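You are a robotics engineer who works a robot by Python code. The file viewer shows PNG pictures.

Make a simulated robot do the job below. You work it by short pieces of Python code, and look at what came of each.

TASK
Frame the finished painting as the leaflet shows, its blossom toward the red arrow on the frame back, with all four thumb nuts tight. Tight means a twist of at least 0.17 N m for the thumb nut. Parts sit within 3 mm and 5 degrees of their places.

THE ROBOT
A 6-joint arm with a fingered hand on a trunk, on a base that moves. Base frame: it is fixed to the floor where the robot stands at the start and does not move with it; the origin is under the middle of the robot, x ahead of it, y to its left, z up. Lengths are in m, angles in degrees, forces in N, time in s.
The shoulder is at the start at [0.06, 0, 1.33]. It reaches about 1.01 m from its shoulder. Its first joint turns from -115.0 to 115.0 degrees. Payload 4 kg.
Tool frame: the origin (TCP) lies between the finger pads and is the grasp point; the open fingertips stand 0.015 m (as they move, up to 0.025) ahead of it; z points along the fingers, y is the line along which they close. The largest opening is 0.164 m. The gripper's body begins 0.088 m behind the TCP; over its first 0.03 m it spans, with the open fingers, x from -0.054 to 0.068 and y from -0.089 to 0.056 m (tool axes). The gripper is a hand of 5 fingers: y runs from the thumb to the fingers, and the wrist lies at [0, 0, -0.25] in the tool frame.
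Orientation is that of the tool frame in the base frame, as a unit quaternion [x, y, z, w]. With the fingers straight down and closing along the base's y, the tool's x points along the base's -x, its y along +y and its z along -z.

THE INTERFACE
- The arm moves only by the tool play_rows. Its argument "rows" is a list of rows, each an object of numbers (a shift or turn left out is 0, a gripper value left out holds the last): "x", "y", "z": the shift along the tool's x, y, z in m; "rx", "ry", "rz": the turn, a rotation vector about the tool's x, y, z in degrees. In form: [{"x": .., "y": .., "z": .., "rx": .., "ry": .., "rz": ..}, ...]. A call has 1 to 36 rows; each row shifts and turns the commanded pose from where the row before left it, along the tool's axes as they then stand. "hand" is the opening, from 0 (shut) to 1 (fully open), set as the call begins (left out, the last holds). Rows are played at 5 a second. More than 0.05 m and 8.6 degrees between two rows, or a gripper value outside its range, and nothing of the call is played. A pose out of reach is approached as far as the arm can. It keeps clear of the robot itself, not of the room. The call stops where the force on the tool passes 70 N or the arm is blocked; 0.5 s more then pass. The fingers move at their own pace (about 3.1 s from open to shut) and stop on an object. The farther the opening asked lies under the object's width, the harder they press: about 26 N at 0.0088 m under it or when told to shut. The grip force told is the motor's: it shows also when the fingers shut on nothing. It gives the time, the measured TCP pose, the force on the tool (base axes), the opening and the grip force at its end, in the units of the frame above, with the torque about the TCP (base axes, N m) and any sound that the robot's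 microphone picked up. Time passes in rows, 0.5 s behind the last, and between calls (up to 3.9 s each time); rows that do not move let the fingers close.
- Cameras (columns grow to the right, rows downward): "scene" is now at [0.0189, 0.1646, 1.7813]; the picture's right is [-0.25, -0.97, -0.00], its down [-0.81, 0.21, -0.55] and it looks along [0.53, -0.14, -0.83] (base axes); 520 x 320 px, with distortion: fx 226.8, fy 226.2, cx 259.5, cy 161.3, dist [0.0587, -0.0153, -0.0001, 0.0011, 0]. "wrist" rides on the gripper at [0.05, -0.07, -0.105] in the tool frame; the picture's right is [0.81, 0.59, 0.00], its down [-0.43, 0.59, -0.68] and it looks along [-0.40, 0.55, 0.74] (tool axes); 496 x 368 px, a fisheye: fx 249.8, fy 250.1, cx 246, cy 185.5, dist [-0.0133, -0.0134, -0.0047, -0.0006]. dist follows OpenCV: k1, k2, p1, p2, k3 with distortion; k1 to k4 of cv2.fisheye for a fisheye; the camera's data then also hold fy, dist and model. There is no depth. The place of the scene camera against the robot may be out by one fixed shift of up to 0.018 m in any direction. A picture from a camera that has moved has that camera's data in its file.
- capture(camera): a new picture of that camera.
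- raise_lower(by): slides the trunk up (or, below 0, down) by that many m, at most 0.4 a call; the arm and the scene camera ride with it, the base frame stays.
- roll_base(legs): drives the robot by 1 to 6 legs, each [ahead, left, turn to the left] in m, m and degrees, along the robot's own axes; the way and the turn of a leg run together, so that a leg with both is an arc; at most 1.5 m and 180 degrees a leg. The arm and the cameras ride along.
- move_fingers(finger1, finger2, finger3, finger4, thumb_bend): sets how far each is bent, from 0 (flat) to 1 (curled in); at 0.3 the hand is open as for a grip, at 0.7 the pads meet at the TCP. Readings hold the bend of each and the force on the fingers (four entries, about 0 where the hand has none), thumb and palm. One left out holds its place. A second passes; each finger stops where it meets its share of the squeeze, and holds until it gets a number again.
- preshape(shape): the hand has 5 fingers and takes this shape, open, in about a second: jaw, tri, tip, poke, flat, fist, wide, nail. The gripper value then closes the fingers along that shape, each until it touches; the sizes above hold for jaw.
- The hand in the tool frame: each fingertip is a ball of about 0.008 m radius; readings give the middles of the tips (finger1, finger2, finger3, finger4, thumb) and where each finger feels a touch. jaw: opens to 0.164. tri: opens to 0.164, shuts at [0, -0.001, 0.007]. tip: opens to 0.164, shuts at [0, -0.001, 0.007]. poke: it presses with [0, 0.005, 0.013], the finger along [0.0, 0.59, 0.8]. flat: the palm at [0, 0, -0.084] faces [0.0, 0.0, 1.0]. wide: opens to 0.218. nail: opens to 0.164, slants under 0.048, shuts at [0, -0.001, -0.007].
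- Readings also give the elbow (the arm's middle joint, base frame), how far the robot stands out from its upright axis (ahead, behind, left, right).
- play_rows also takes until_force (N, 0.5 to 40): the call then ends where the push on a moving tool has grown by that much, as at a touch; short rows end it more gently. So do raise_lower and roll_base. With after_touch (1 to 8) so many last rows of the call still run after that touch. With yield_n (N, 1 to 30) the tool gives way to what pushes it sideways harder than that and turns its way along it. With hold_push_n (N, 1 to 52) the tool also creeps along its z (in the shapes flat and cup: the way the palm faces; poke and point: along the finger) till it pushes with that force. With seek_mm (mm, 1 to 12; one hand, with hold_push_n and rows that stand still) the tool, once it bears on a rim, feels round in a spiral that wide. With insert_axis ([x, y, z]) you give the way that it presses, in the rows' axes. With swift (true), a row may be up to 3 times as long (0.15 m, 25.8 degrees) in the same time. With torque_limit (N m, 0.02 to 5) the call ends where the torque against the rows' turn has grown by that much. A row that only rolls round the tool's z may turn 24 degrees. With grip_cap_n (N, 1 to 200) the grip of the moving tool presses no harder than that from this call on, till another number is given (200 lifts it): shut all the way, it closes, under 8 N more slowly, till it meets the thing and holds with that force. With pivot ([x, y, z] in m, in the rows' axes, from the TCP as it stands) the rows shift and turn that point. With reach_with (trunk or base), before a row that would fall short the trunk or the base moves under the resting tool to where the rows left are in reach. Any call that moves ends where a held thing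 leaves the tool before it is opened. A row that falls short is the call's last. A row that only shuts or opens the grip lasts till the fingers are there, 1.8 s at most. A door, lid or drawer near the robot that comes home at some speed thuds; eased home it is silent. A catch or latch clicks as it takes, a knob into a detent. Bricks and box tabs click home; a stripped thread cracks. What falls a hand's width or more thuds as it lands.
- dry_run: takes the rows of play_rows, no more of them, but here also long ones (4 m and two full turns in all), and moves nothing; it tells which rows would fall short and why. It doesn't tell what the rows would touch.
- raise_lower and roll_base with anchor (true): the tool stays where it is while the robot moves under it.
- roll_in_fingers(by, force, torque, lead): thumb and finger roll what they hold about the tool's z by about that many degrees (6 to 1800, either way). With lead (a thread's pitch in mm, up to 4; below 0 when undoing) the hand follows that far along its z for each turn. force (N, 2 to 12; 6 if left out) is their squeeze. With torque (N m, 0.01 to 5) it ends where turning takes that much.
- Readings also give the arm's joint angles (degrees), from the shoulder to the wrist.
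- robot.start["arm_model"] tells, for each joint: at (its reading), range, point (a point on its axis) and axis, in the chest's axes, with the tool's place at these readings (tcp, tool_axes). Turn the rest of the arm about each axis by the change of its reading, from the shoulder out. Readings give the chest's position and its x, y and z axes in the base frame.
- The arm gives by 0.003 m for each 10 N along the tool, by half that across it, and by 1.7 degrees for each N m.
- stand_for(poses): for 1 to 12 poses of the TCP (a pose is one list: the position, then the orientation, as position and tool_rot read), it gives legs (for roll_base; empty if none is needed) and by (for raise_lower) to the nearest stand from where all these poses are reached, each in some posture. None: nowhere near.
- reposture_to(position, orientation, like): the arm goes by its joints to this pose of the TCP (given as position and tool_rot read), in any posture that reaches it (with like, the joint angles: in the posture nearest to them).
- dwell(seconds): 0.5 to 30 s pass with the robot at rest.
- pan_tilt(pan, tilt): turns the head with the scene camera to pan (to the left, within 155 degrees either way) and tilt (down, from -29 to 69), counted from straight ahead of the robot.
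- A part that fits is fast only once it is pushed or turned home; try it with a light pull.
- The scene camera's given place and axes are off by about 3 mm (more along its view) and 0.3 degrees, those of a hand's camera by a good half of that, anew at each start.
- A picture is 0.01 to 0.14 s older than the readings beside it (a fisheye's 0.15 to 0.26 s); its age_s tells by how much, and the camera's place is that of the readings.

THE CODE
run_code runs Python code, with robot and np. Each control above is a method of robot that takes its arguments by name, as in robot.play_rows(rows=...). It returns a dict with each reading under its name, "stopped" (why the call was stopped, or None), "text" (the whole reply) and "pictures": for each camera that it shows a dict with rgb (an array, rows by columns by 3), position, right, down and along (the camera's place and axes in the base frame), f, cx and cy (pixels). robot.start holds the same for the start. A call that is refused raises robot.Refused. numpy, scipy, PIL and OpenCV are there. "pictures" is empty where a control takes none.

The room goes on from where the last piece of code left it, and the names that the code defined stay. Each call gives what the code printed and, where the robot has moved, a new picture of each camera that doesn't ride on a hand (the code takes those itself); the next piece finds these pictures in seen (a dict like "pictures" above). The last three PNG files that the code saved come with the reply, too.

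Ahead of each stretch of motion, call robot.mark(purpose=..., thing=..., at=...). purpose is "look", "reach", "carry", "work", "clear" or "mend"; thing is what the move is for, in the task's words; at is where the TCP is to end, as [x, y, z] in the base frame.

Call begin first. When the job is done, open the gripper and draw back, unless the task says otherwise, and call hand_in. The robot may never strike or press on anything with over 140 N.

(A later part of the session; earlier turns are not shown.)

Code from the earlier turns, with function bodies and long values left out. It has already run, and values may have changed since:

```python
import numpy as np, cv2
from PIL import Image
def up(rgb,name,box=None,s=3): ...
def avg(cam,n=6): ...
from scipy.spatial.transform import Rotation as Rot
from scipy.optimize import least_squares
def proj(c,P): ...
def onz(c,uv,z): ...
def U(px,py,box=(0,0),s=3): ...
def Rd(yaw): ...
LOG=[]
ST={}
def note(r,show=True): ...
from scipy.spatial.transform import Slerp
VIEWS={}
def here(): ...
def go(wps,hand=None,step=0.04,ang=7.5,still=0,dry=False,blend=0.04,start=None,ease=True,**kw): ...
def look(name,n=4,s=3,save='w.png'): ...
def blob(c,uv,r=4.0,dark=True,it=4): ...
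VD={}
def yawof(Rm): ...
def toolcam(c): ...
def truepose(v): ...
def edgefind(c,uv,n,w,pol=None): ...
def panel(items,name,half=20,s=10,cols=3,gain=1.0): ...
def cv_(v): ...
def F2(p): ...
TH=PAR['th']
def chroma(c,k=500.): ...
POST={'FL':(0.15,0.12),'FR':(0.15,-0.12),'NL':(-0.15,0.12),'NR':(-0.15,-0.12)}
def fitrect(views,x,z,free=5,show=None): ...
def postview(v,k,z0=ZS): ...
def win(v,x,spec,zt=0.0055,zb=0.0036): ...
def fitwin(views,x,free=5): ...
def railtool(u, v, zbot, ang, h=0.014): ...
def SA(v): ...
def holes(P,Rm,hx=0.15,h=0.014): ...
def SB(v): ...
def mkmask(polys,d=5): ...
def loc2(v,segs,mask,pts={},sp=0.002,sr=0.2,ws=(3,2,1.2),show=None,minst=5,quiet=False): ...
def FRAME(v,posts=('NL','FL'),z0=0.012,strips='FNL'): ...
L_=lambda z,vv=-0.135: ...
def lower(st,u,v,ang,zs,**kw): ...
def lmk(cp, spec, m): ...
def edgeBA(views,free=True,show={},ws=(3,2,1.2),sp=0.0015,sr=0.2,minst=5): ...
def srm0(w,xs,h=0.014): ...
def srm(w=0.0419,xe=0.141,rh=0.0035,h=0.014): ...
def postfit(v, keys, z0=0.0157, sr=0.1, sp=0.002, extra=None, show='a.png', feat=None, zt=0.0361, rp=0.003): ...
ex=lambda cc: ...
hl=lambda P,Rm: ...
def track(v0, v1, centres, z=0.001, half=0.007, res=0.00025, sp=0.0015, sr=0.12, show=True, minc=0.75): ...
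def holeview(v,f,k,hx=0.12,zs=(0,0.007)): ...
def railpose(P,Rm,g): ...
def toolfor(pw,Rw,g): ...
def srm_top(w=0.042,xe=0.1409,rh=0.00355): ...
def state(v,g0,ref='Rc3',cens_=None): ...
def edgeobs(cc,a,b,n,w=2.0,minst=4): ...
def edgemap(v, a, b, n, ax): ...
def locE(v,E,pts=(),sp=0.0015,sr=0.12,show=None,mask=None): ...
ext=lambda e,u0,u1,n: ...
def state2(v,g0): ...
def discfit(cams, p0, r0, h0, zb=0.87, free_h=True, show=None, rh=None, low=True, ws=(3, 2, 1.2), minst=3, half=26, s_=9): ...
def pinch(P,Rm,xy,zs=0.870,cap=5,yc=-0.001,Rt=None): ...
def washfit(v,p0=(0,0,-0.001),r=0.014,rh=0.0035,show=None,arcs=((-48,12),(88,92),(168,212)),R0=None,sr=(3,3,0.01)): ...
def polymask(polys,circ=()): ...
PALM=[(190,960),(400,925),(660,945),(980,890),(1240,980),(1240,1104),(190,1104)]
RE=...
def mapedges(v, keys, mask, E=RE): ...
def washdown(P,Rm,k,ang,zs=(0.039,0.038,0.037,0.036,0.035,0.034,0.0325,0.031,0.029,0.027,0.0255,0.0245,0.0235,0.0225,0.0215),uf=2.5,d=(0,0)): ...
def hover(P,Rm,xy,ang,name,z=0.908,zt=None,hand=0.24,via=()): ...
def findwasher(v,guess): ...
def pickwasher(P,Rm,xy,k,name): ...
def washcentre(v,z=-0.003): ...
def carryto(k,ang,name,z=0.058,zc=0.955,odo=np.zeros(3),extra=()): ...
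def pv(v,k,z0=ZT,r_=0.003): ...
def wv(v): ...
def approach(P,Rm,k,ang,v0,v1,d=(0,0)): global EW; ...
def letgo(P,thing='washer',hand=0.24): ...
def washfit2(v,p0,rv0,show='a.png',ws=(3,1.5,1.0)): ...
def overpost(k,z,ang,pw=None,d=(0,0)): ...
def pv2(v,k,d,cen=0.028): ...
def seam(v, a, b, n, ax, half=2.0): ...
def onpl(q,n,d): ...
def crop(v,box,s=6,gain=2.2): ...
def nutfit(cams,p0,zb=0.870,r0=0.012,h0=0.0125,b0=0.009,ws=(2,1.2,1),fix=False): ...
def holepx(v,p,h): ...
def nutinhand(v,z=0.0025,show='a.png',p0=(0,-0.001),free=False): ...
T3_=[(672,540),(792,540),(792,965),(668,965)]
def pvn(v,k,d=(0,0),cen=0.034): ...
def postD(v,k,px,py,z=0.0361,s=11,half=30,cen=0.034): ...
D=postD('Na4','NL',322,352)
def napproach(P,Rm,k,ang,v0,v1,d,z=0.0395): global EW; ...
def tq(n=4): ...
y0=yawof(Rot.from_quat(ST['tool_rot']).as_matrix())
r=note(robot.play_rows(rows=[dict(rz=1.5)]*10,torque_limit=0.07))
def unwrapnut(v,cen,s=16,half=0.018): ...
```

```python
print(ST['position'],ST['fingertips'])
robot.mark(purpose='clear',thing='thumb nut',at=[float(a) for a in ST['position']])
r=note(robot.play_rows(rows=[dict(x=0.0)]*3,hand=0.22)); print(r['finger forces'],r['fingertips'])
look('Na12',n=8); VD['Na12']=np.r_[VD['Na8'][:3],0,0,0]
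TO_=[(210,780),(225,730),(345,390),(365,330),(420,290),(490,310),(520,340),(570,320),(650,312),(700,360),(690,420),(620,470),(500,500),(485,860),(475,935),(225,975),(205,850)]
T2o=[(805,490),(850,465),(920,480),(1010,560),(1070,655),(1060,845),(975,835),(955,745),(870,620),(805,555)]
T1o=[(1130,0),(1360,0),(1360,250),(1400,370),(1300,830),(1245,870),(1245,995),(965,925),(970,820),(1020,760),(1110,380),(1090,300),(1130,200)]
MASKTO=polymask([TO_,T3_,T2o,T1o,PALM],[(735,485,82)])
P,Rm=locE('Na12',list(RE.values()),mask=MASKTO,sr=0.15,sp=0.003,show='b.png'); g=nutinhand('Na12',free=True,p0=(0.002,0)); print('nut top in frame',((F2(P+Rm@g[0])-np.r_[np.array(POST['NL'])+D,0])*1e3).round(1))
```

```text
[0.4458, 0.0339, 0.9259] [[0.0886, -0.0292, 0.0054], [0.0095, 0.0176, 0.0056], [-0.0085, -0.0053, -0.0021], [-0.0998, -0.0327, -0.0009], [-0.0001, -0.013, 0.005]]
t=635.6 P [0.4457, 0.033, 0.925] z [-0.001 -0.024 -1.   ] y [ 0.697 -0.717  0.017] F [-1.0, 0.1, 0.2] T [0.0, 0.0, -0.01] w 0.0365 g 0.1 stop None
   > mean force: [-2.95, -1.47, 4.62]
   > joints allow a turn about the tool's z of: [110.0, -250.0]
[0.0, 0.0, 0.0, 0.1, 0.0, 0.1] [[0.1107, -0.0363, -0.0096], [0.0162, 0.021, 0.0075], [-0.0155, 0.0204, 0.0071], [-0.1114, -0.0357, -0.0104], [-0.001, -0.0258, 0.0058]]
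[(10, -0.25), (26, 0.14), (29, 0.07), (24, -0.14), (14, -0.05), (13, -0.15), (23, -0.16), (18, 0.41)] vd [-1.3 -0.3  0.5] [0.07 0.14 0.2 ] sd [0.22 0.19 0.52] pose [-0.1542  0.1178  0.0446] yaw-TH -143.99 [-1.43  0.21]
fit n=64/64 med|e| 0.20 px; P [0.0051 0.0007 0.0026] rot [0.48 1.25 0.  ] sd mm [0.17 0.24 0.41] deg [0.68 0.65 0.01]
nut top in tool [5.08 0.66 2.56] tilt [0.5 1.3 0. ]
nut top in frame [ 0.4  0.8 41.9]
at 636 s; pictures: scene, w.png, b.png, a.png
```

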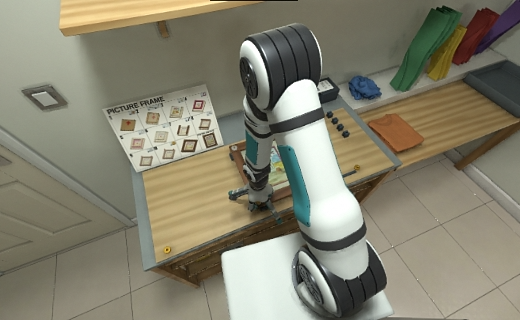

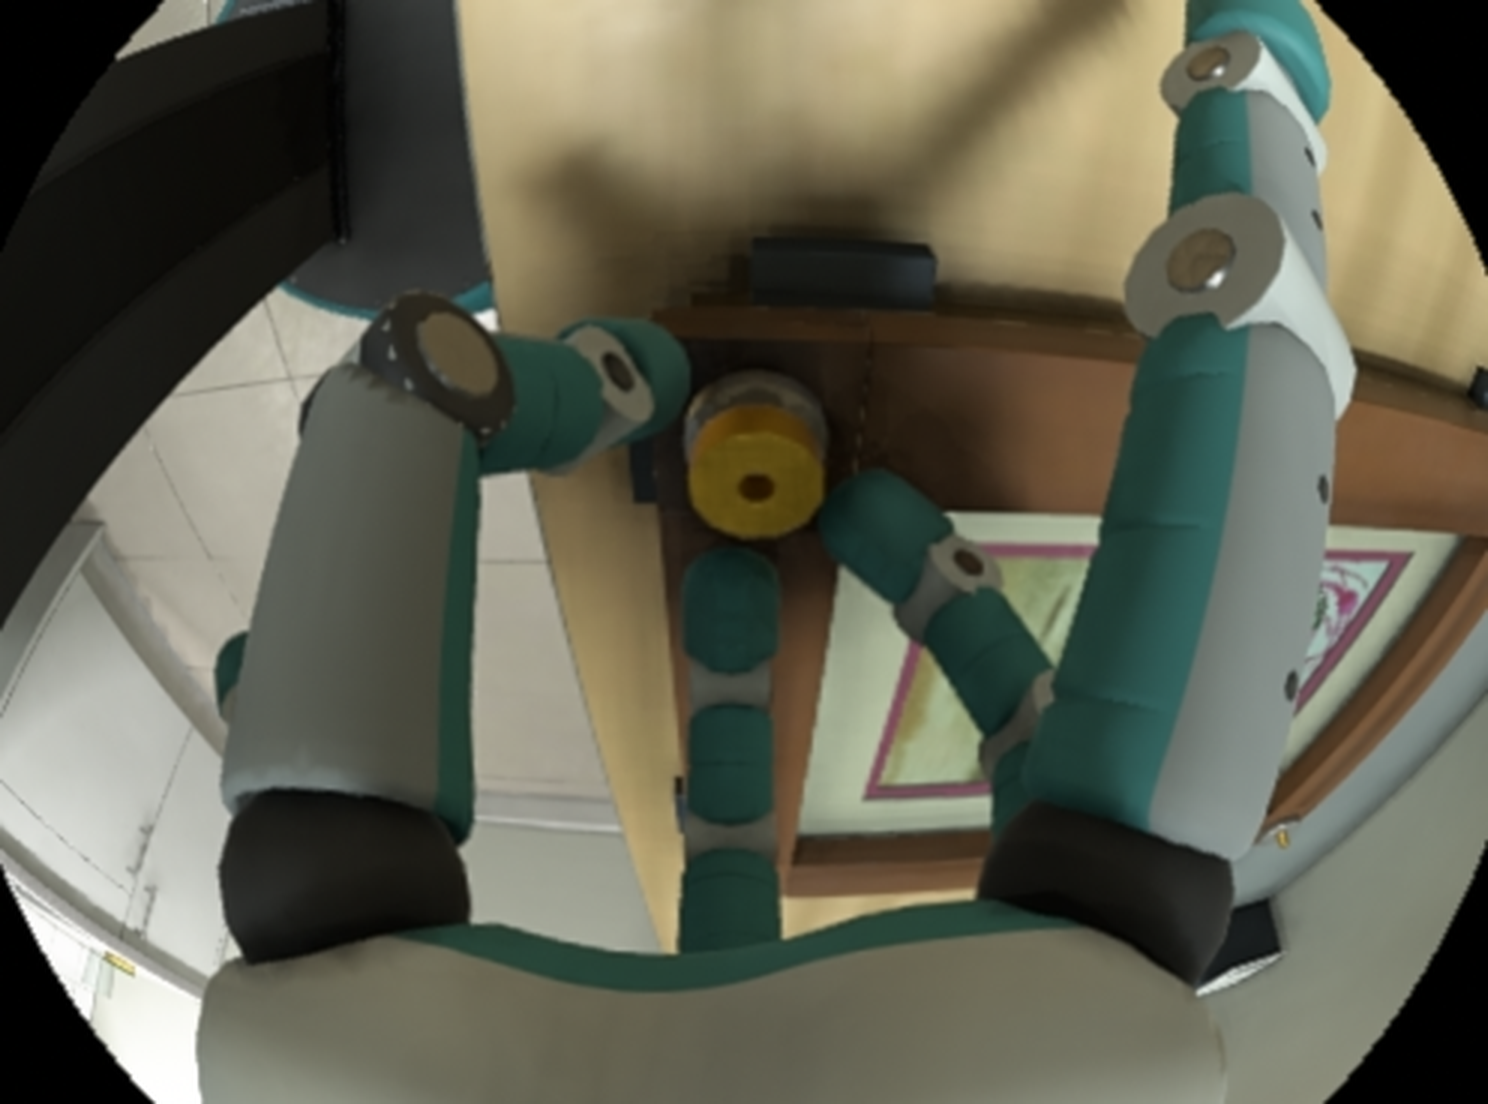

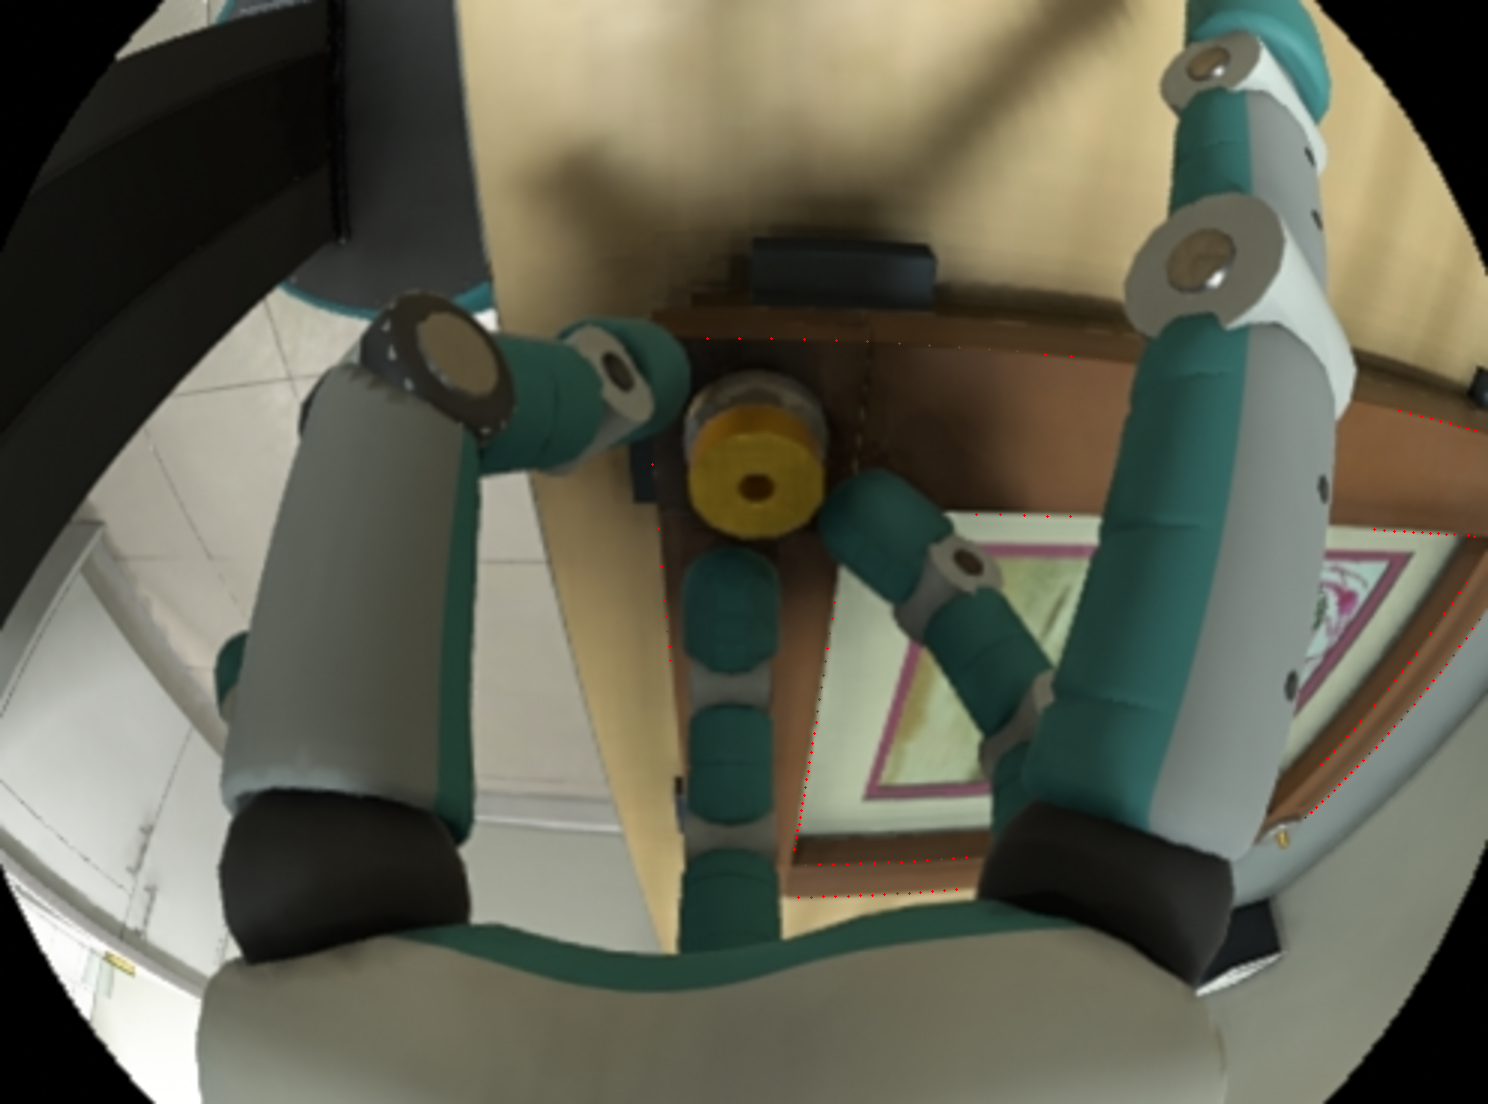

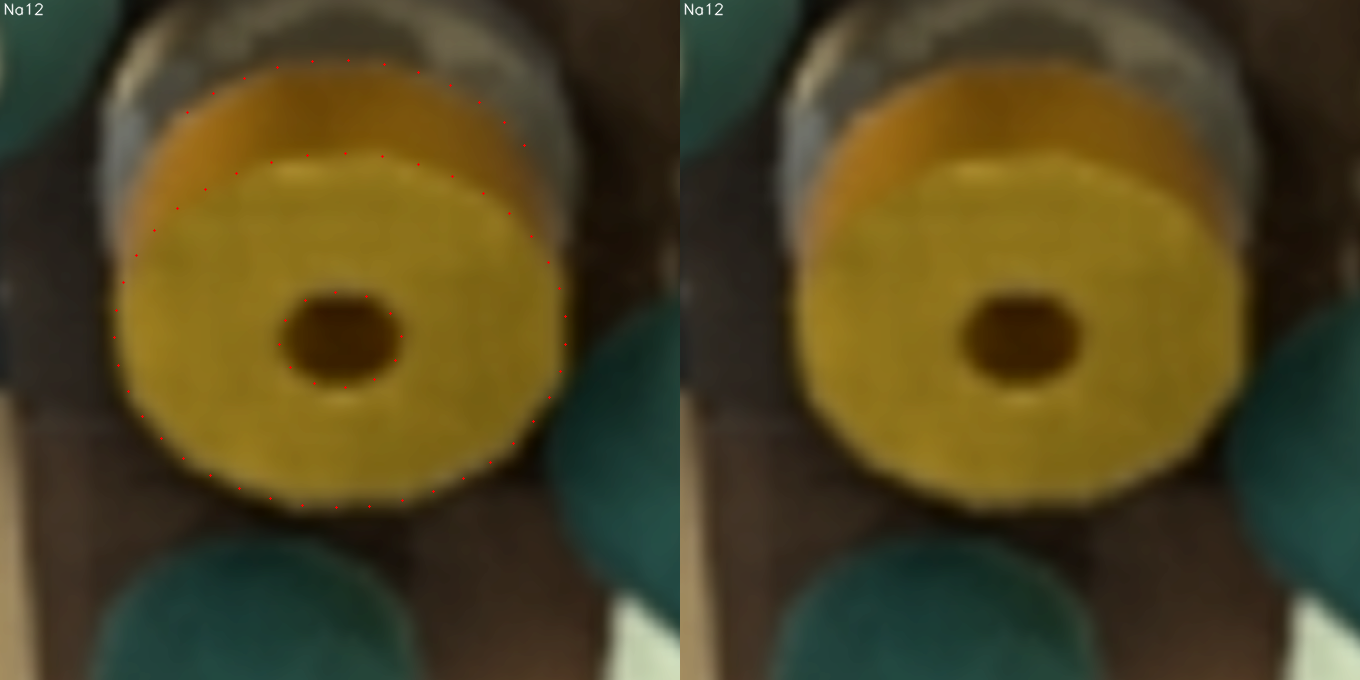

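```python
def nutphase(v,p0=(0,0),z=0.0023,arcs=None,plot=False):
    tc=toolcam(VIEWS[v]); x=np.r_[p0,0.01225]; th=np.radians(np.arange(0,360,3.)); 
    if arcs is not None: th=np.concatenate([np.radians(np.arange(a,b,2.)) for a,b in arcs])
    for w in (2,1.5):
        X=np.stack([x[0]+x[2]*np.cos(th),x[1]+x[2]*np.sin(th),0*th+z],1); Tn=np.stack([-np.sin(th),np.cos(th),0*th],1)
        uv=proj(tc,X); t=proj(tc,X+1e-4*Tn)-uv; t/=np.linalg.norm(t,axis=1)[:,None]; n=np.stack([-t[:,1],t[:,0]],1); off,st=edgefind(tc,uv,n,w)
        Q=np.array([onz(tc,q,z) for q in uv+off[:,None]*n])[:,:2]; ok=st>3
        best=None
        for ph in np.arange(0,30,3.):
            f=lambda y:(lambda d:(np.hypot(*d.T)*np.cos(((np.arctan2(d[:,1],d[:,0])-np.radians(y[3]))%(np.pi/6))-np.pi/12)-y[2]))(Q[ok]-y[:2])/1e-4
            s=least_squares(f,np.r_[x[:2],0.012,ph],loss='cauchy',x_scale=[1e-4]*3+[1]); 
            if best is None or s.cost<best.cost: best=s
        x=np.r_[best.x[:2],best.x[2]*1.012]
    Rm=truepose(v)[1]; a=np.radians(best.x[3]); d=Rm@[np.cos(a),np.sin(a),0]
    print(v,'n',ok.sum(),'centre',(best.x[:2]*1e3).round(1),'flats %.1f'%(best.x[2]*2e3),'corner in tool %.1f'%(best.x[3]%30),'in frame %.1f'%((np.degrees(np.arctan2(d[1],d[0]))-TH)%30),'med %.2f mm'%(np.median(np.abs(best.fun))*0.1),'hand yaw %.1f'%(yawof(Rm)-TH))
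nutphase('Na7',(-0.0008,0),arcs=[(20,215)]); nutphase('Na8',(0.0006,0),arcs=[(20,215)])
nutphase('Na9',(0.0003,0.0005),arcs=[(-50,25),(75,105),(160,215)]); nutphase('Na10',(0.0004,0),arcs=[(-50,25),(75,105),(160,215)])
nutphase('Na12',(0.005,0.0007),arcs=[(20,215)]); nutphase('Na12',(0.005,0.0007))
```

```text
Na7 n 98 centre [-0.5 -0.7] flats 24.5 corner in tool 7.0 in frame 17.6 med 0.07 mm hand yaw -95.4
Na8 n 98 centre [ 0.7 -0.1] flats 24.6 corner in tool 7.3 in frame 14.3 med 0.06 mm hand yaw -98.3
Na9 n 79 centre [0.3 0.7] flats 24.4 corner in tool 7.6 in frame 13.6 med 0.11 mm hand yaw -98.8
Na10 n 81 centre [0.3 0.5] flats 24.2 corner in tool 29.0 in frame 22.4 med 0.07 mm hand yaw -128.6
Na12 n 98 centre [5.3 0.5] flats 24.0 corner in tool 17.2 in frame 18.8 med 0.07 mm hand yaw -144.0
Na12 n 120 centre [5.2 0.6] flats 24.0 corner in tool 16.5 in frame 19.5 med 0.10 mm hand yaw -144.0
at 636 s; pictures: none, as the robot has not moved
```

```python
g=nutinhand('Na12',z=0.0023,p0=(0.005,0.0007),show=None); C=P+Rm@g[0]
Rt=Rd(TH+85-180); T=C-Rt@[0.0001,0.0004,0.0016]
robot.mark(purpose='mend',thing='thumb nut',at=[float(a) for a in T])
Rh=Slerp([0,1],Rot.from_matrix([Rm,Rt]))(0.25).as_matrix()
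r=go([(T,Rh),(T,Rt)],start=(P,Rm),step=0.01,ang=7,blend=0.002,still=2)
look('Na13',n=8); VD['Na13']=np.r_[VD['Na12'][:3],0,0,0]
P,Rm=locE('Na13',list(RE.values()),mask=MASKTO,sr=0.15,sp=0.003); g=nutinhand('Na13',free=True); nutphase('Na13',g[0][:2],z=g[0][2],arcs=[(20,215)])
```

```text
fit n=64/64 med|e| 0.28 px; P [0.0052 0.0005 0.0023] rot [ 0.  0. -0.] sd mm [0.06 0.06 0.01] deg [0.01 0.01 0.01]
nut top in tool [5.19 0.5  2.3 ] tilt [ 0.  0. -0.]
t=638.1 P [0.4554, 0.0379, 0.9253] z [ 0.013  0.002 -1.   ] y [0.998 0.064 0.013] F [0.4, 0.1, -0.2] T [0.04, 0.0, 0.04] w 0.0364 g 0.1 stop None
   > mean force: [0.1, 0.35, 0.05]
   > joints allow a turn about the tool's z of: [170.0, -180.0]
   cam-TCP [0.4554 0.0382 0.9247] err mm [ 5.4  2.2 -1.7] deg [-0.   -0.71  0.27]
[(2, -1.54), (12, 0.05), (13, 0.08), (19, -0.09), (8, -0.09), (15, 0.07)] vd [-1.1 -2.3  1.2] [0.29 0.16 0.14] sd [0.89 0.51 1.08] pose [-0.146   0.1204  0.0429] yaw-TH -94.59 [ 0.29 -0.55]
fit n=64/64 med|e| 0.25 px; P [-0.0011 -0.0036  0.0012] rot [ 0.62 -0.61 -0.  ] sd mm [0.22 0.27 0.46] deg [0.68 0.7  0.01]
nut top in tool [-1.11 -3.56  1.22] tilt [ 0.6 -0.6 -0. ]
Na13 n 98 centre [-1.  -3.8] flats 24.6 corner in tool 5.7 in frame 19.7 med 0.07 mm hand yaw -94.6
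at 638 s; pictures: scene, w.png, a.png
```

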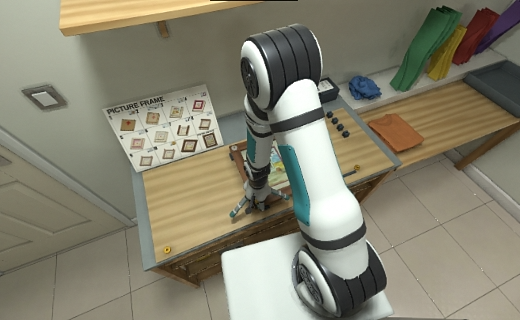

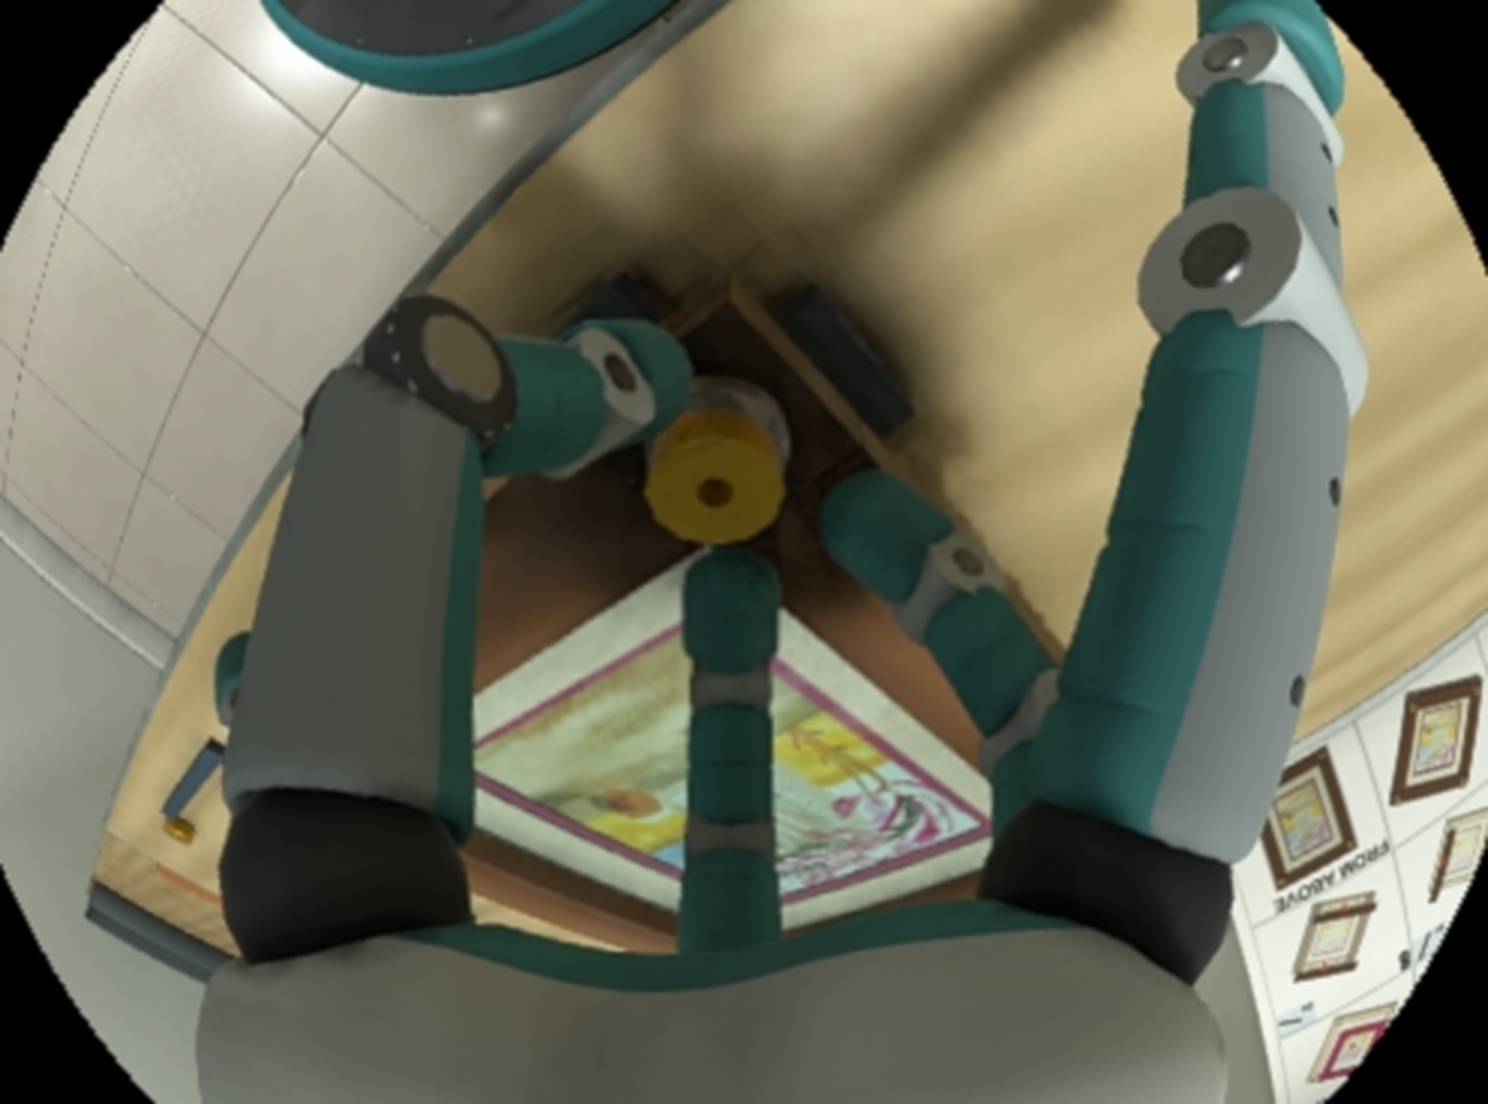

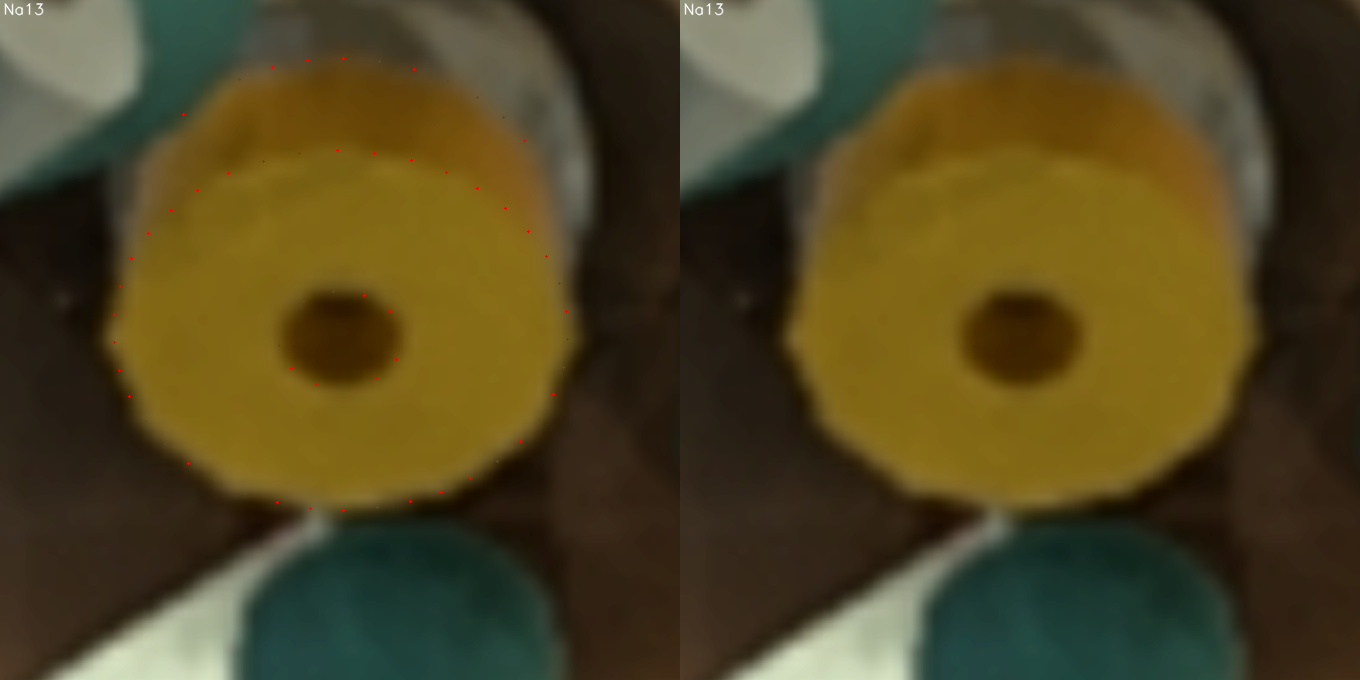

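```python
r=note(robot.play_rows(rows=[dict(x=-0.0006,y=-0.002,z=-0.0002),dict(x=-0.0006,y=-0.002,z=-0.0002),dict(x=0.0),dict(x=0.0)]))
look('Na14',n=6); VD['Na14']=np.r_[VD['Na12'][:3],0,0,0]
g=nutinhand('Na14',free=True,z=0.0016)
```

```text
t=639.1 P [0.4501, 0.0362, 0.9239] z [ 0.013  0.002 -1.   ] y [0.998 0.062 0.013] F [0.6, -0.3, 0.3] T [-0.01, -0.02, 0.0] w 0.0364 g 0.1 stop None
   > mean force: [-0.21, 0.29, 0.0]
   > joints allow a turn about the tool's z of: [170.0, -180.0]
fit n=64/64 med|e| 0.22 px; P [0.0006 0.0007 0.001 ] rot [ 0.84 -0.34 -0.  ] sd mm [0.21 0.27 0.44] deg [0.63 0.65 0.01]
nut top in tool [0.56 0.73 0.98] tilt [ 0.8 -0.3 -0. ]
at 639 s; pictures: scene, w.png, a.png
```

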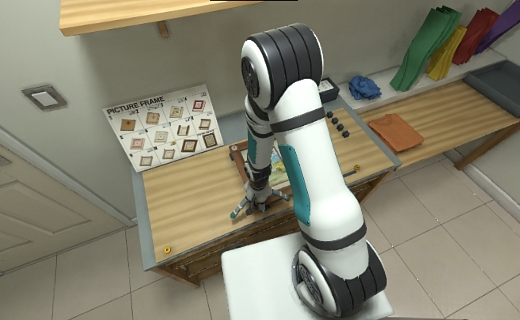

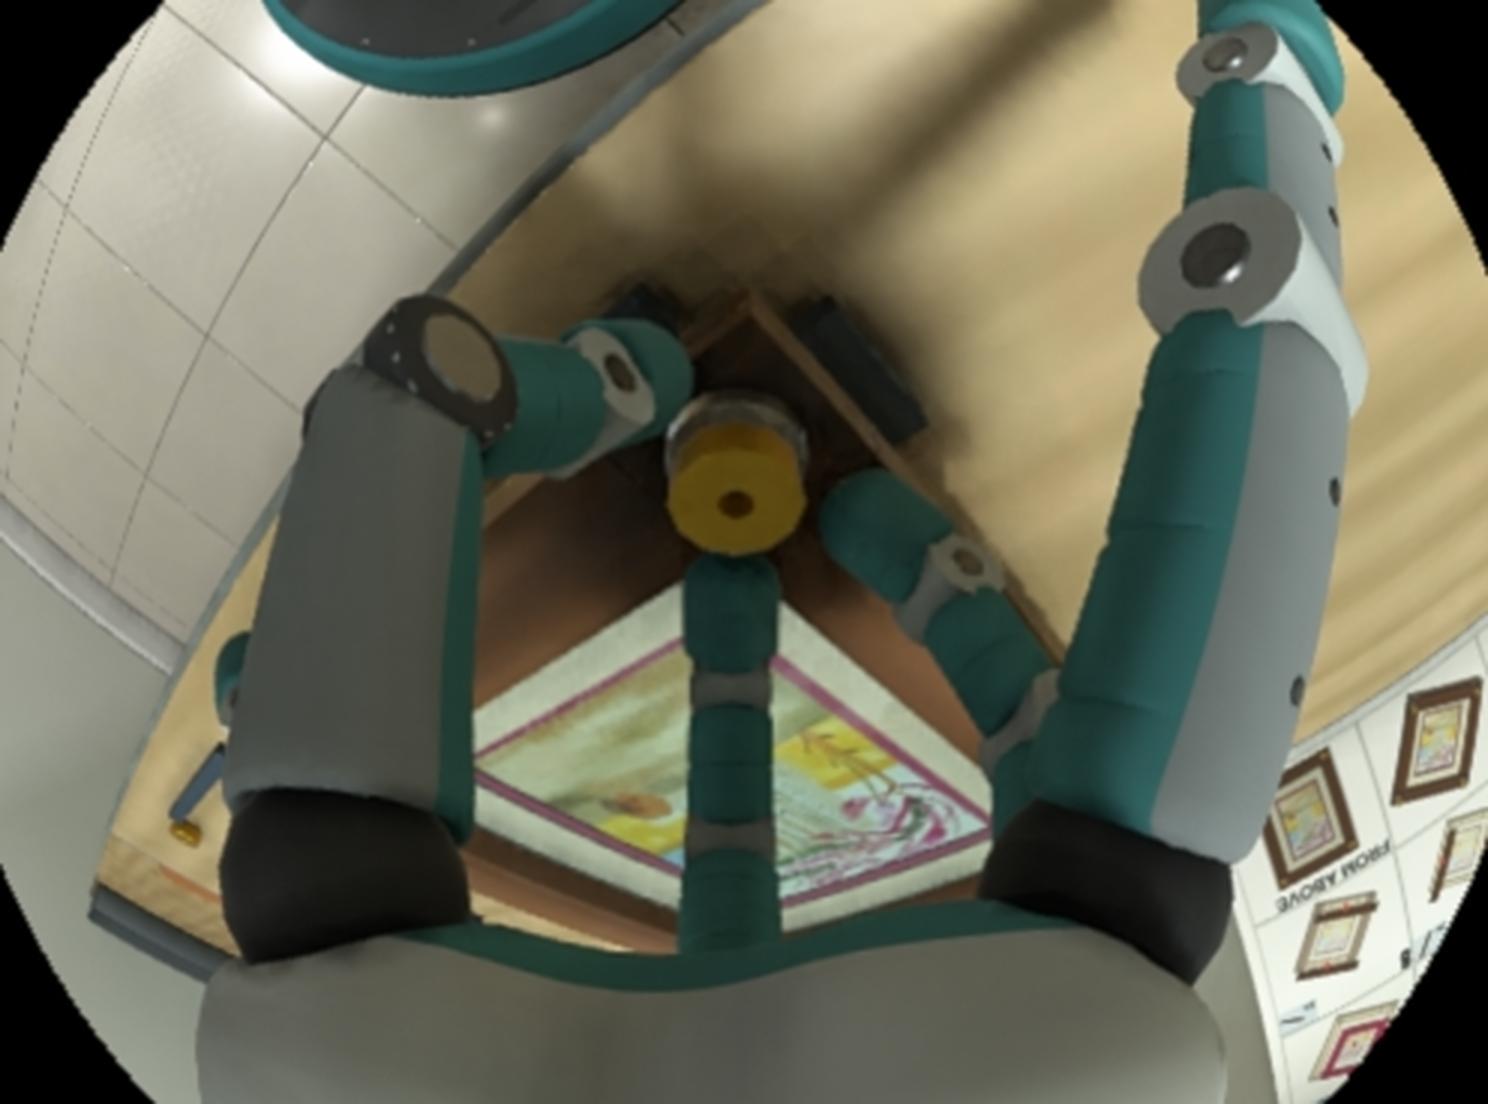

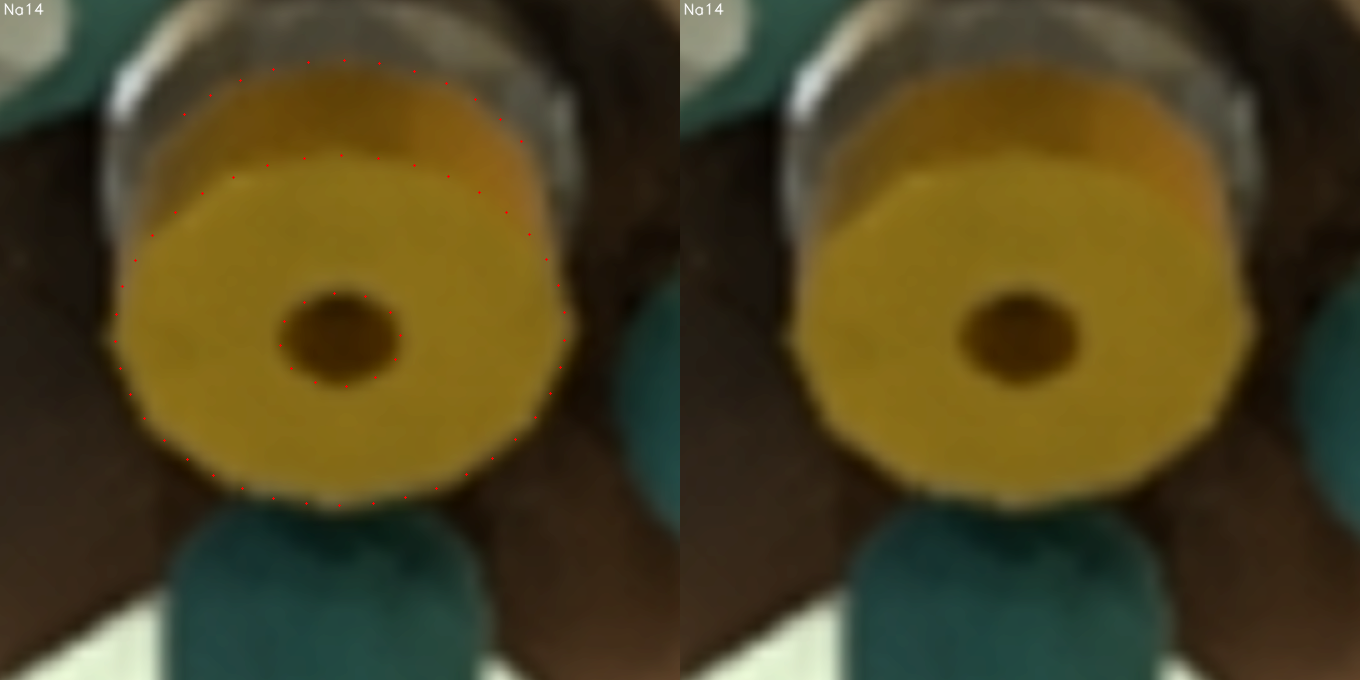

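```python
robot.mark(purpose='work',thing='thumb nut',at=[float(a) for a in ST['position']])
r=note(robot.play_rows(rows=[dict(x=0.0)]*3,hand=0.0)); print(r['finger forces'],r['fingertips'])
ARC=[(-50,25),(75,105),(160,215)]
def twist(deg,name,lim=0.3,step=1.5,z=0.0012):
    n=int(round(deg/step)); r=note(robot.play_rows(rows=[dict(rz=step)]*n,torque_limit=lim)); print(r['finger forces'],r['fingertips'])
    look(name,n=4); VD[name]=np.zeros(6); nutphase(name,(0.0003,0.0005),z=z,arcs=ARC); return r
r=twist(9,'Na15')
```

```text
t=641.0 P [0.4513, 0.0348, 0.9238] z [ 0.014  0.    -1.   ] y [0.998 0.064 0.014] F [2.1, -2.9, -1.0] T [0.01, -0.05, 0.03] w 0.0213 g 25.8 stop None
   > mean force: [1.1, -1.14, 0.1]
   > touch: [-, [0.0079, 0.0098, 0.0061], [-0.007, 0.0095, 0.007], -, [0.0008, -0.0115, 0.0053]]
   > joints allow a turn about the tool's z of: [170.0, -180.0]
[0.0, 14.5, 14.5, 0.0, 21.9, 0.0] [[0.0995, -0.0322, -0.0004], [0.011, 0.014, 0.0062], [-0.0086, 0.0144, 0.0062], [-0.0967, -0.0313, 0.0004], [0.0, -0.016, 0.0046]]
t=642.6 P [0.4512, 0.0344, 0.924] z [ 0.008 -0.    -1.   ] y [ 0.996 -0.092  0.008] F [1.3, -1.8, -0.3] T [-0.04, 0.01, 0.17] w 0.0211 g 26.5 stop None
   > touch: [-, [0.0096, 0.0085, 0.0069], [-0.0061, 0.011, 0.0062], -, [0.0006, -0.0125, 0.0054]]
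   > joints allow a turn about the tool's z of: [160.0, -190.0]
[0.1, 14.2, 15.2, 0.0, 24.4, 0.1] [[0.0877, -0.0289, 0.0047], [0.0115, 0.0139, 0.006], [-0.0076, 0.0138, 0.0063], [-0.0891, -0.0293, 0.0045], [0.0, -0.0174, 0.0054]]
Na15 n 78 centre [ 1.4 -0.1] flats 24.3 corner in tool 28.4 in frame 18.0 med 0.09 mm hand yaw -103.5
at 643 s; pictures: scene, w.png
```

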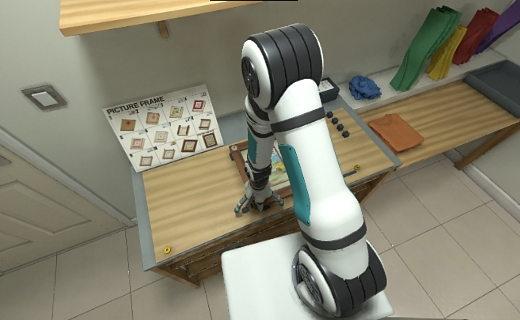

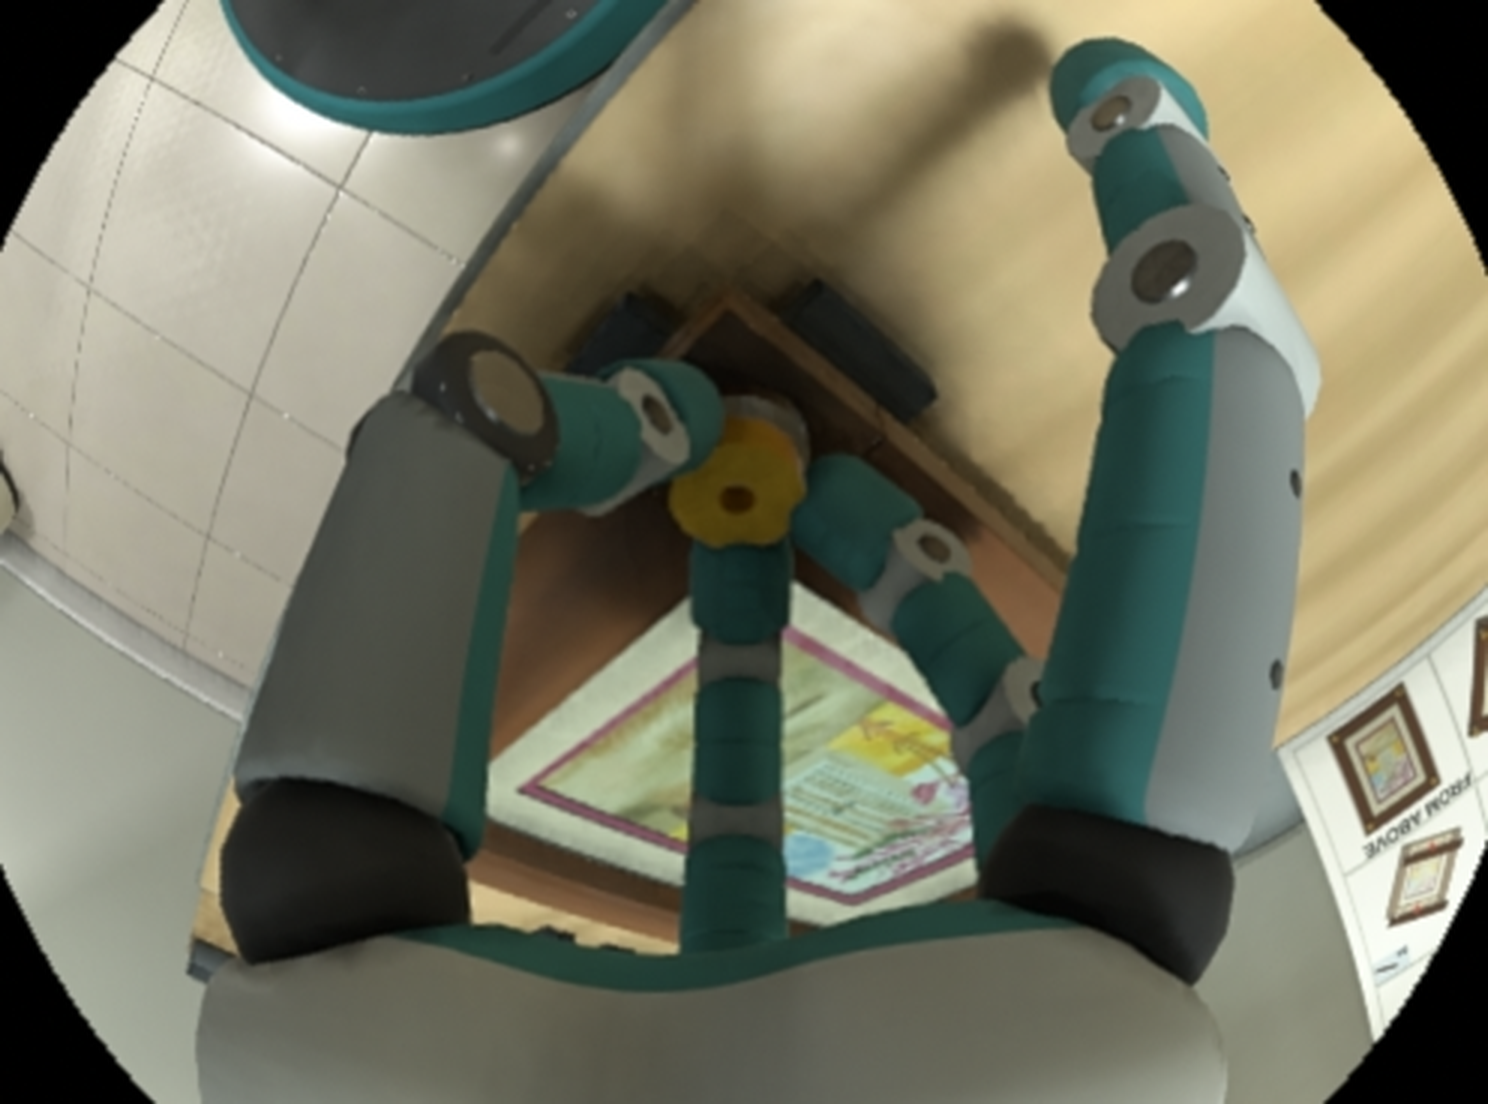

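```python
r=twist(9,'Na16',lim=0.13)
```

```text
t=644.3 P [0.4514, 0.0358, 0.9252] z [ 0.012  0.007 -1.   ] y [ 0.967 -0.254  0.01 ] F [1.7, 2.2, -0.6] T [-0.02, -0.01, 0.15] w 0.0206 g 26.0 stop None
   > touch: [-, [0.0072, 0.0071, 0.0054], [-0.007, 0.0098, 0.0068], -, [-0.0012, -0.0118, 0.0046]]
   > joints allow a turn about the tool's z of: [150.0, -200.0]
[0.0, 10.2, 18.4, 0.0, 23.1, 0.0] [[0.0877, -0.0289, 0.0047], [0.0104, 0.0123, 0.0046], [-0.0094, 0.0147, 0.0074], [-0.0891, -0.0293, 0.0045], [0.0, -0.0174, 0.0054]]
Na16 n 81 centre [-1.8 -0.8] flats 24.4 corner in tool 20.4 in frame 16.6 med 0.07 mm hand yaw -113.0
at 644 s; pictures: scene, w.png
```

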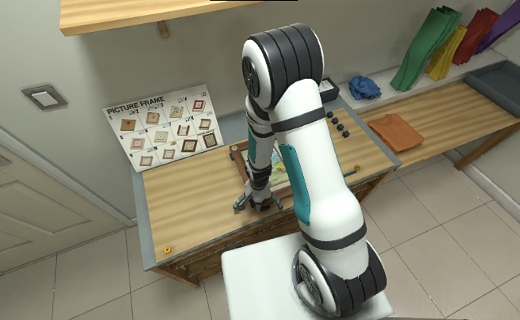

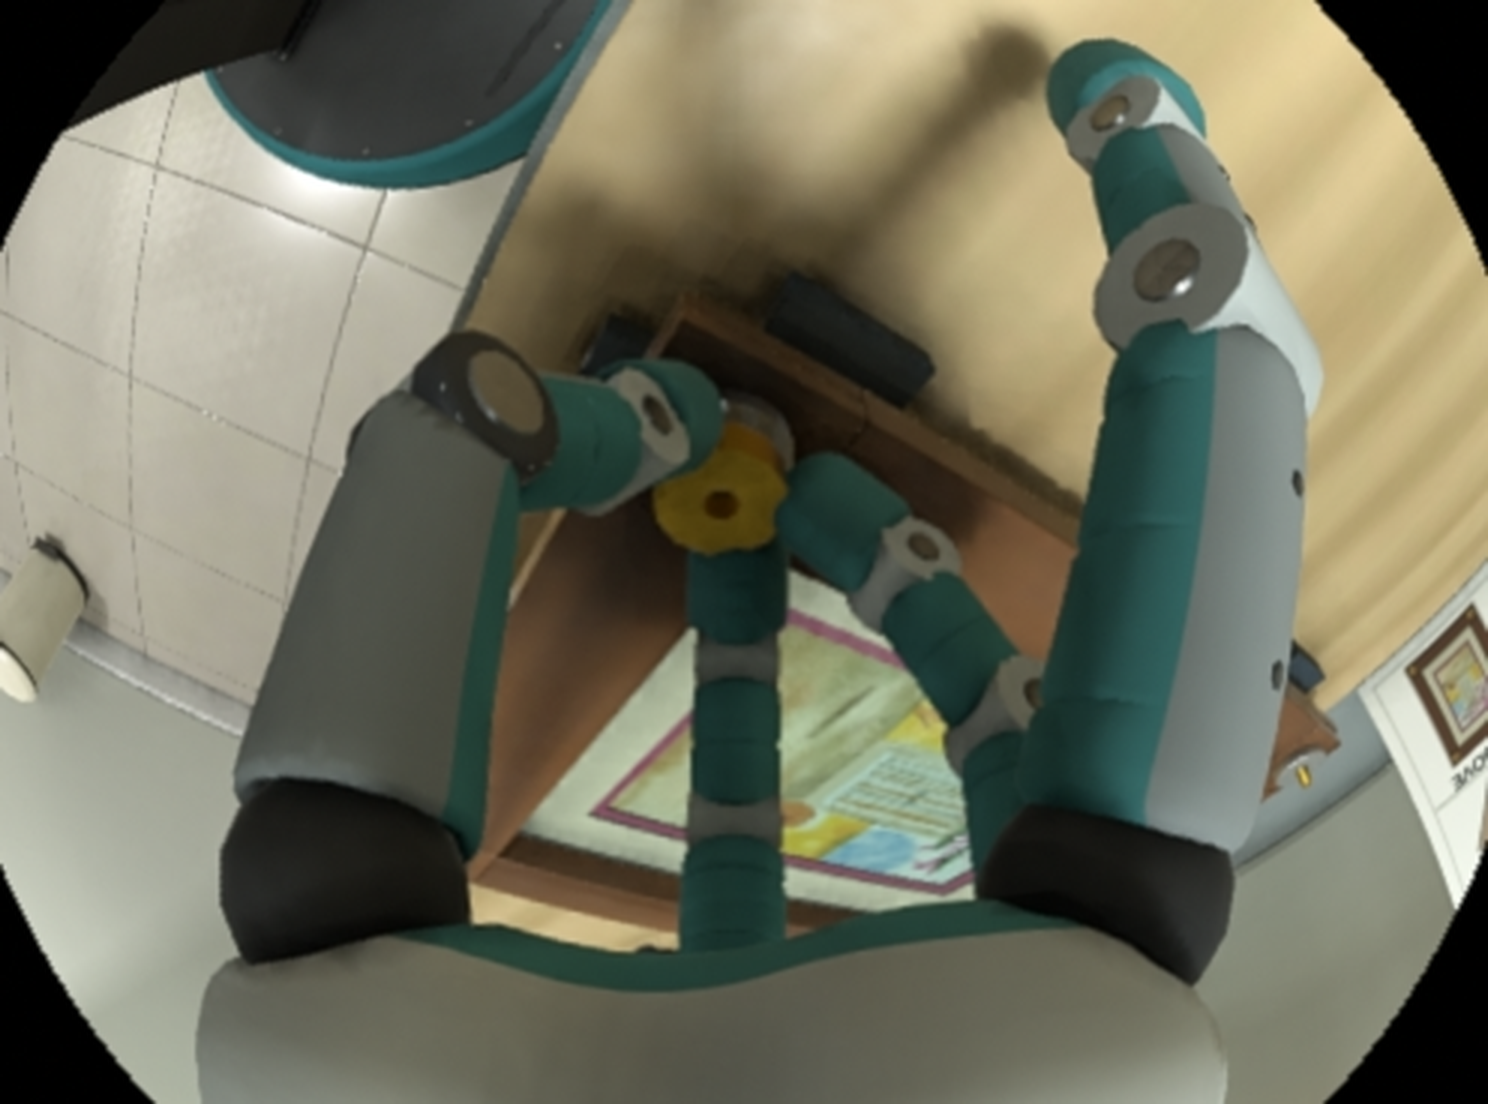

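```python
P,Rm=here()
robot.mark(purpose='clear',thing='thumb nut',at=[float(a) for a in P+[0,0,0.04]])
r=note(robot.play_rows(rows=[dict(x=0.0)]*2,hand=0.22)); print(r['finger forces'])
look('Na17',n=6,save='b.png'); VD['Na17']=np.zeros(6); g=nutinhand('Na17',free=True,z=0.0016,show=None); nutphase('Na17',g[0][:2],z=g[0][2],arcs=[(20,215)])
cc=cv_('Na3'); uv=blob(cc,U(1337,221),r=4.5); N4=onz(cc,uv,0.883); print('n4',N4,F2(N4))
for v,pts in (('Na3',[(1447,400),(1440,250),(1430,600)]),('Na1',[(1385,400),(1360,200),(1380,620)])):
    for z in (0.87,0.89): print(v,z,[F2(onz(cv_(v),U(*p),z))[:2].round(3).tolist() for p in pts])
s=avg('scene',6); up(s['rgb'],'a.png',(120,160,240,290),8)
```

```text
t=646.0 P [0.4515, 0.0362, 0.9251] z [ 0.011  0.006 -1.   ] y [ 0.966 -0.257  0.009] F [-0.9, 0.0, -0.4] T [-0.05, -0.01, 0.0] w 0.0368 g 0.1 stop None
   > mean force: [0.7, 0.8, -0.58]
   > joints allow a turn about the tool's z of: [150.0, -200.0]
[0.0, 0.0, 0.0, 0.0, 0.0, 0.0]
fit n=64/64 med|e| 0.21 px; P [-0.0009 -0.0005  0.0016] rot [-0.08 -0.5  -0.  ] sd mm [0.19 0.25 0.41] deg [0.67 0.71 0.01]
nut top in tool [-0.86 -0.48  1.63] tilt [-0.1 -0.5 -0. ]
Na17 n 98 centre [-1.  -0.4] flats 24.2 corner in tool 20.5 in frame 16.5 med 0.06 mm hand yaw -113.0
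n4 [0.3635 0.41   0.883 ] [-0.182   0.5028  0.0004]
Na3 0.87 [[-0.104, 0.549], [-0.152, 0.549], [-0.005, 0.552]]
Na3 0.89 [[-0.129, 0.528], [-0.17, 0.528], [-0.047, 0.531]]
Na1 0.87 [[-0.075, 0.55], [-0.15, 0.551], [0.059, 0.551]]
Na1 0.89 [[-0.098, 0.535], [-0.164, 0.535], [0.019, 0.535]]
at 646 s; pictures: scene, b.png, a.png
```

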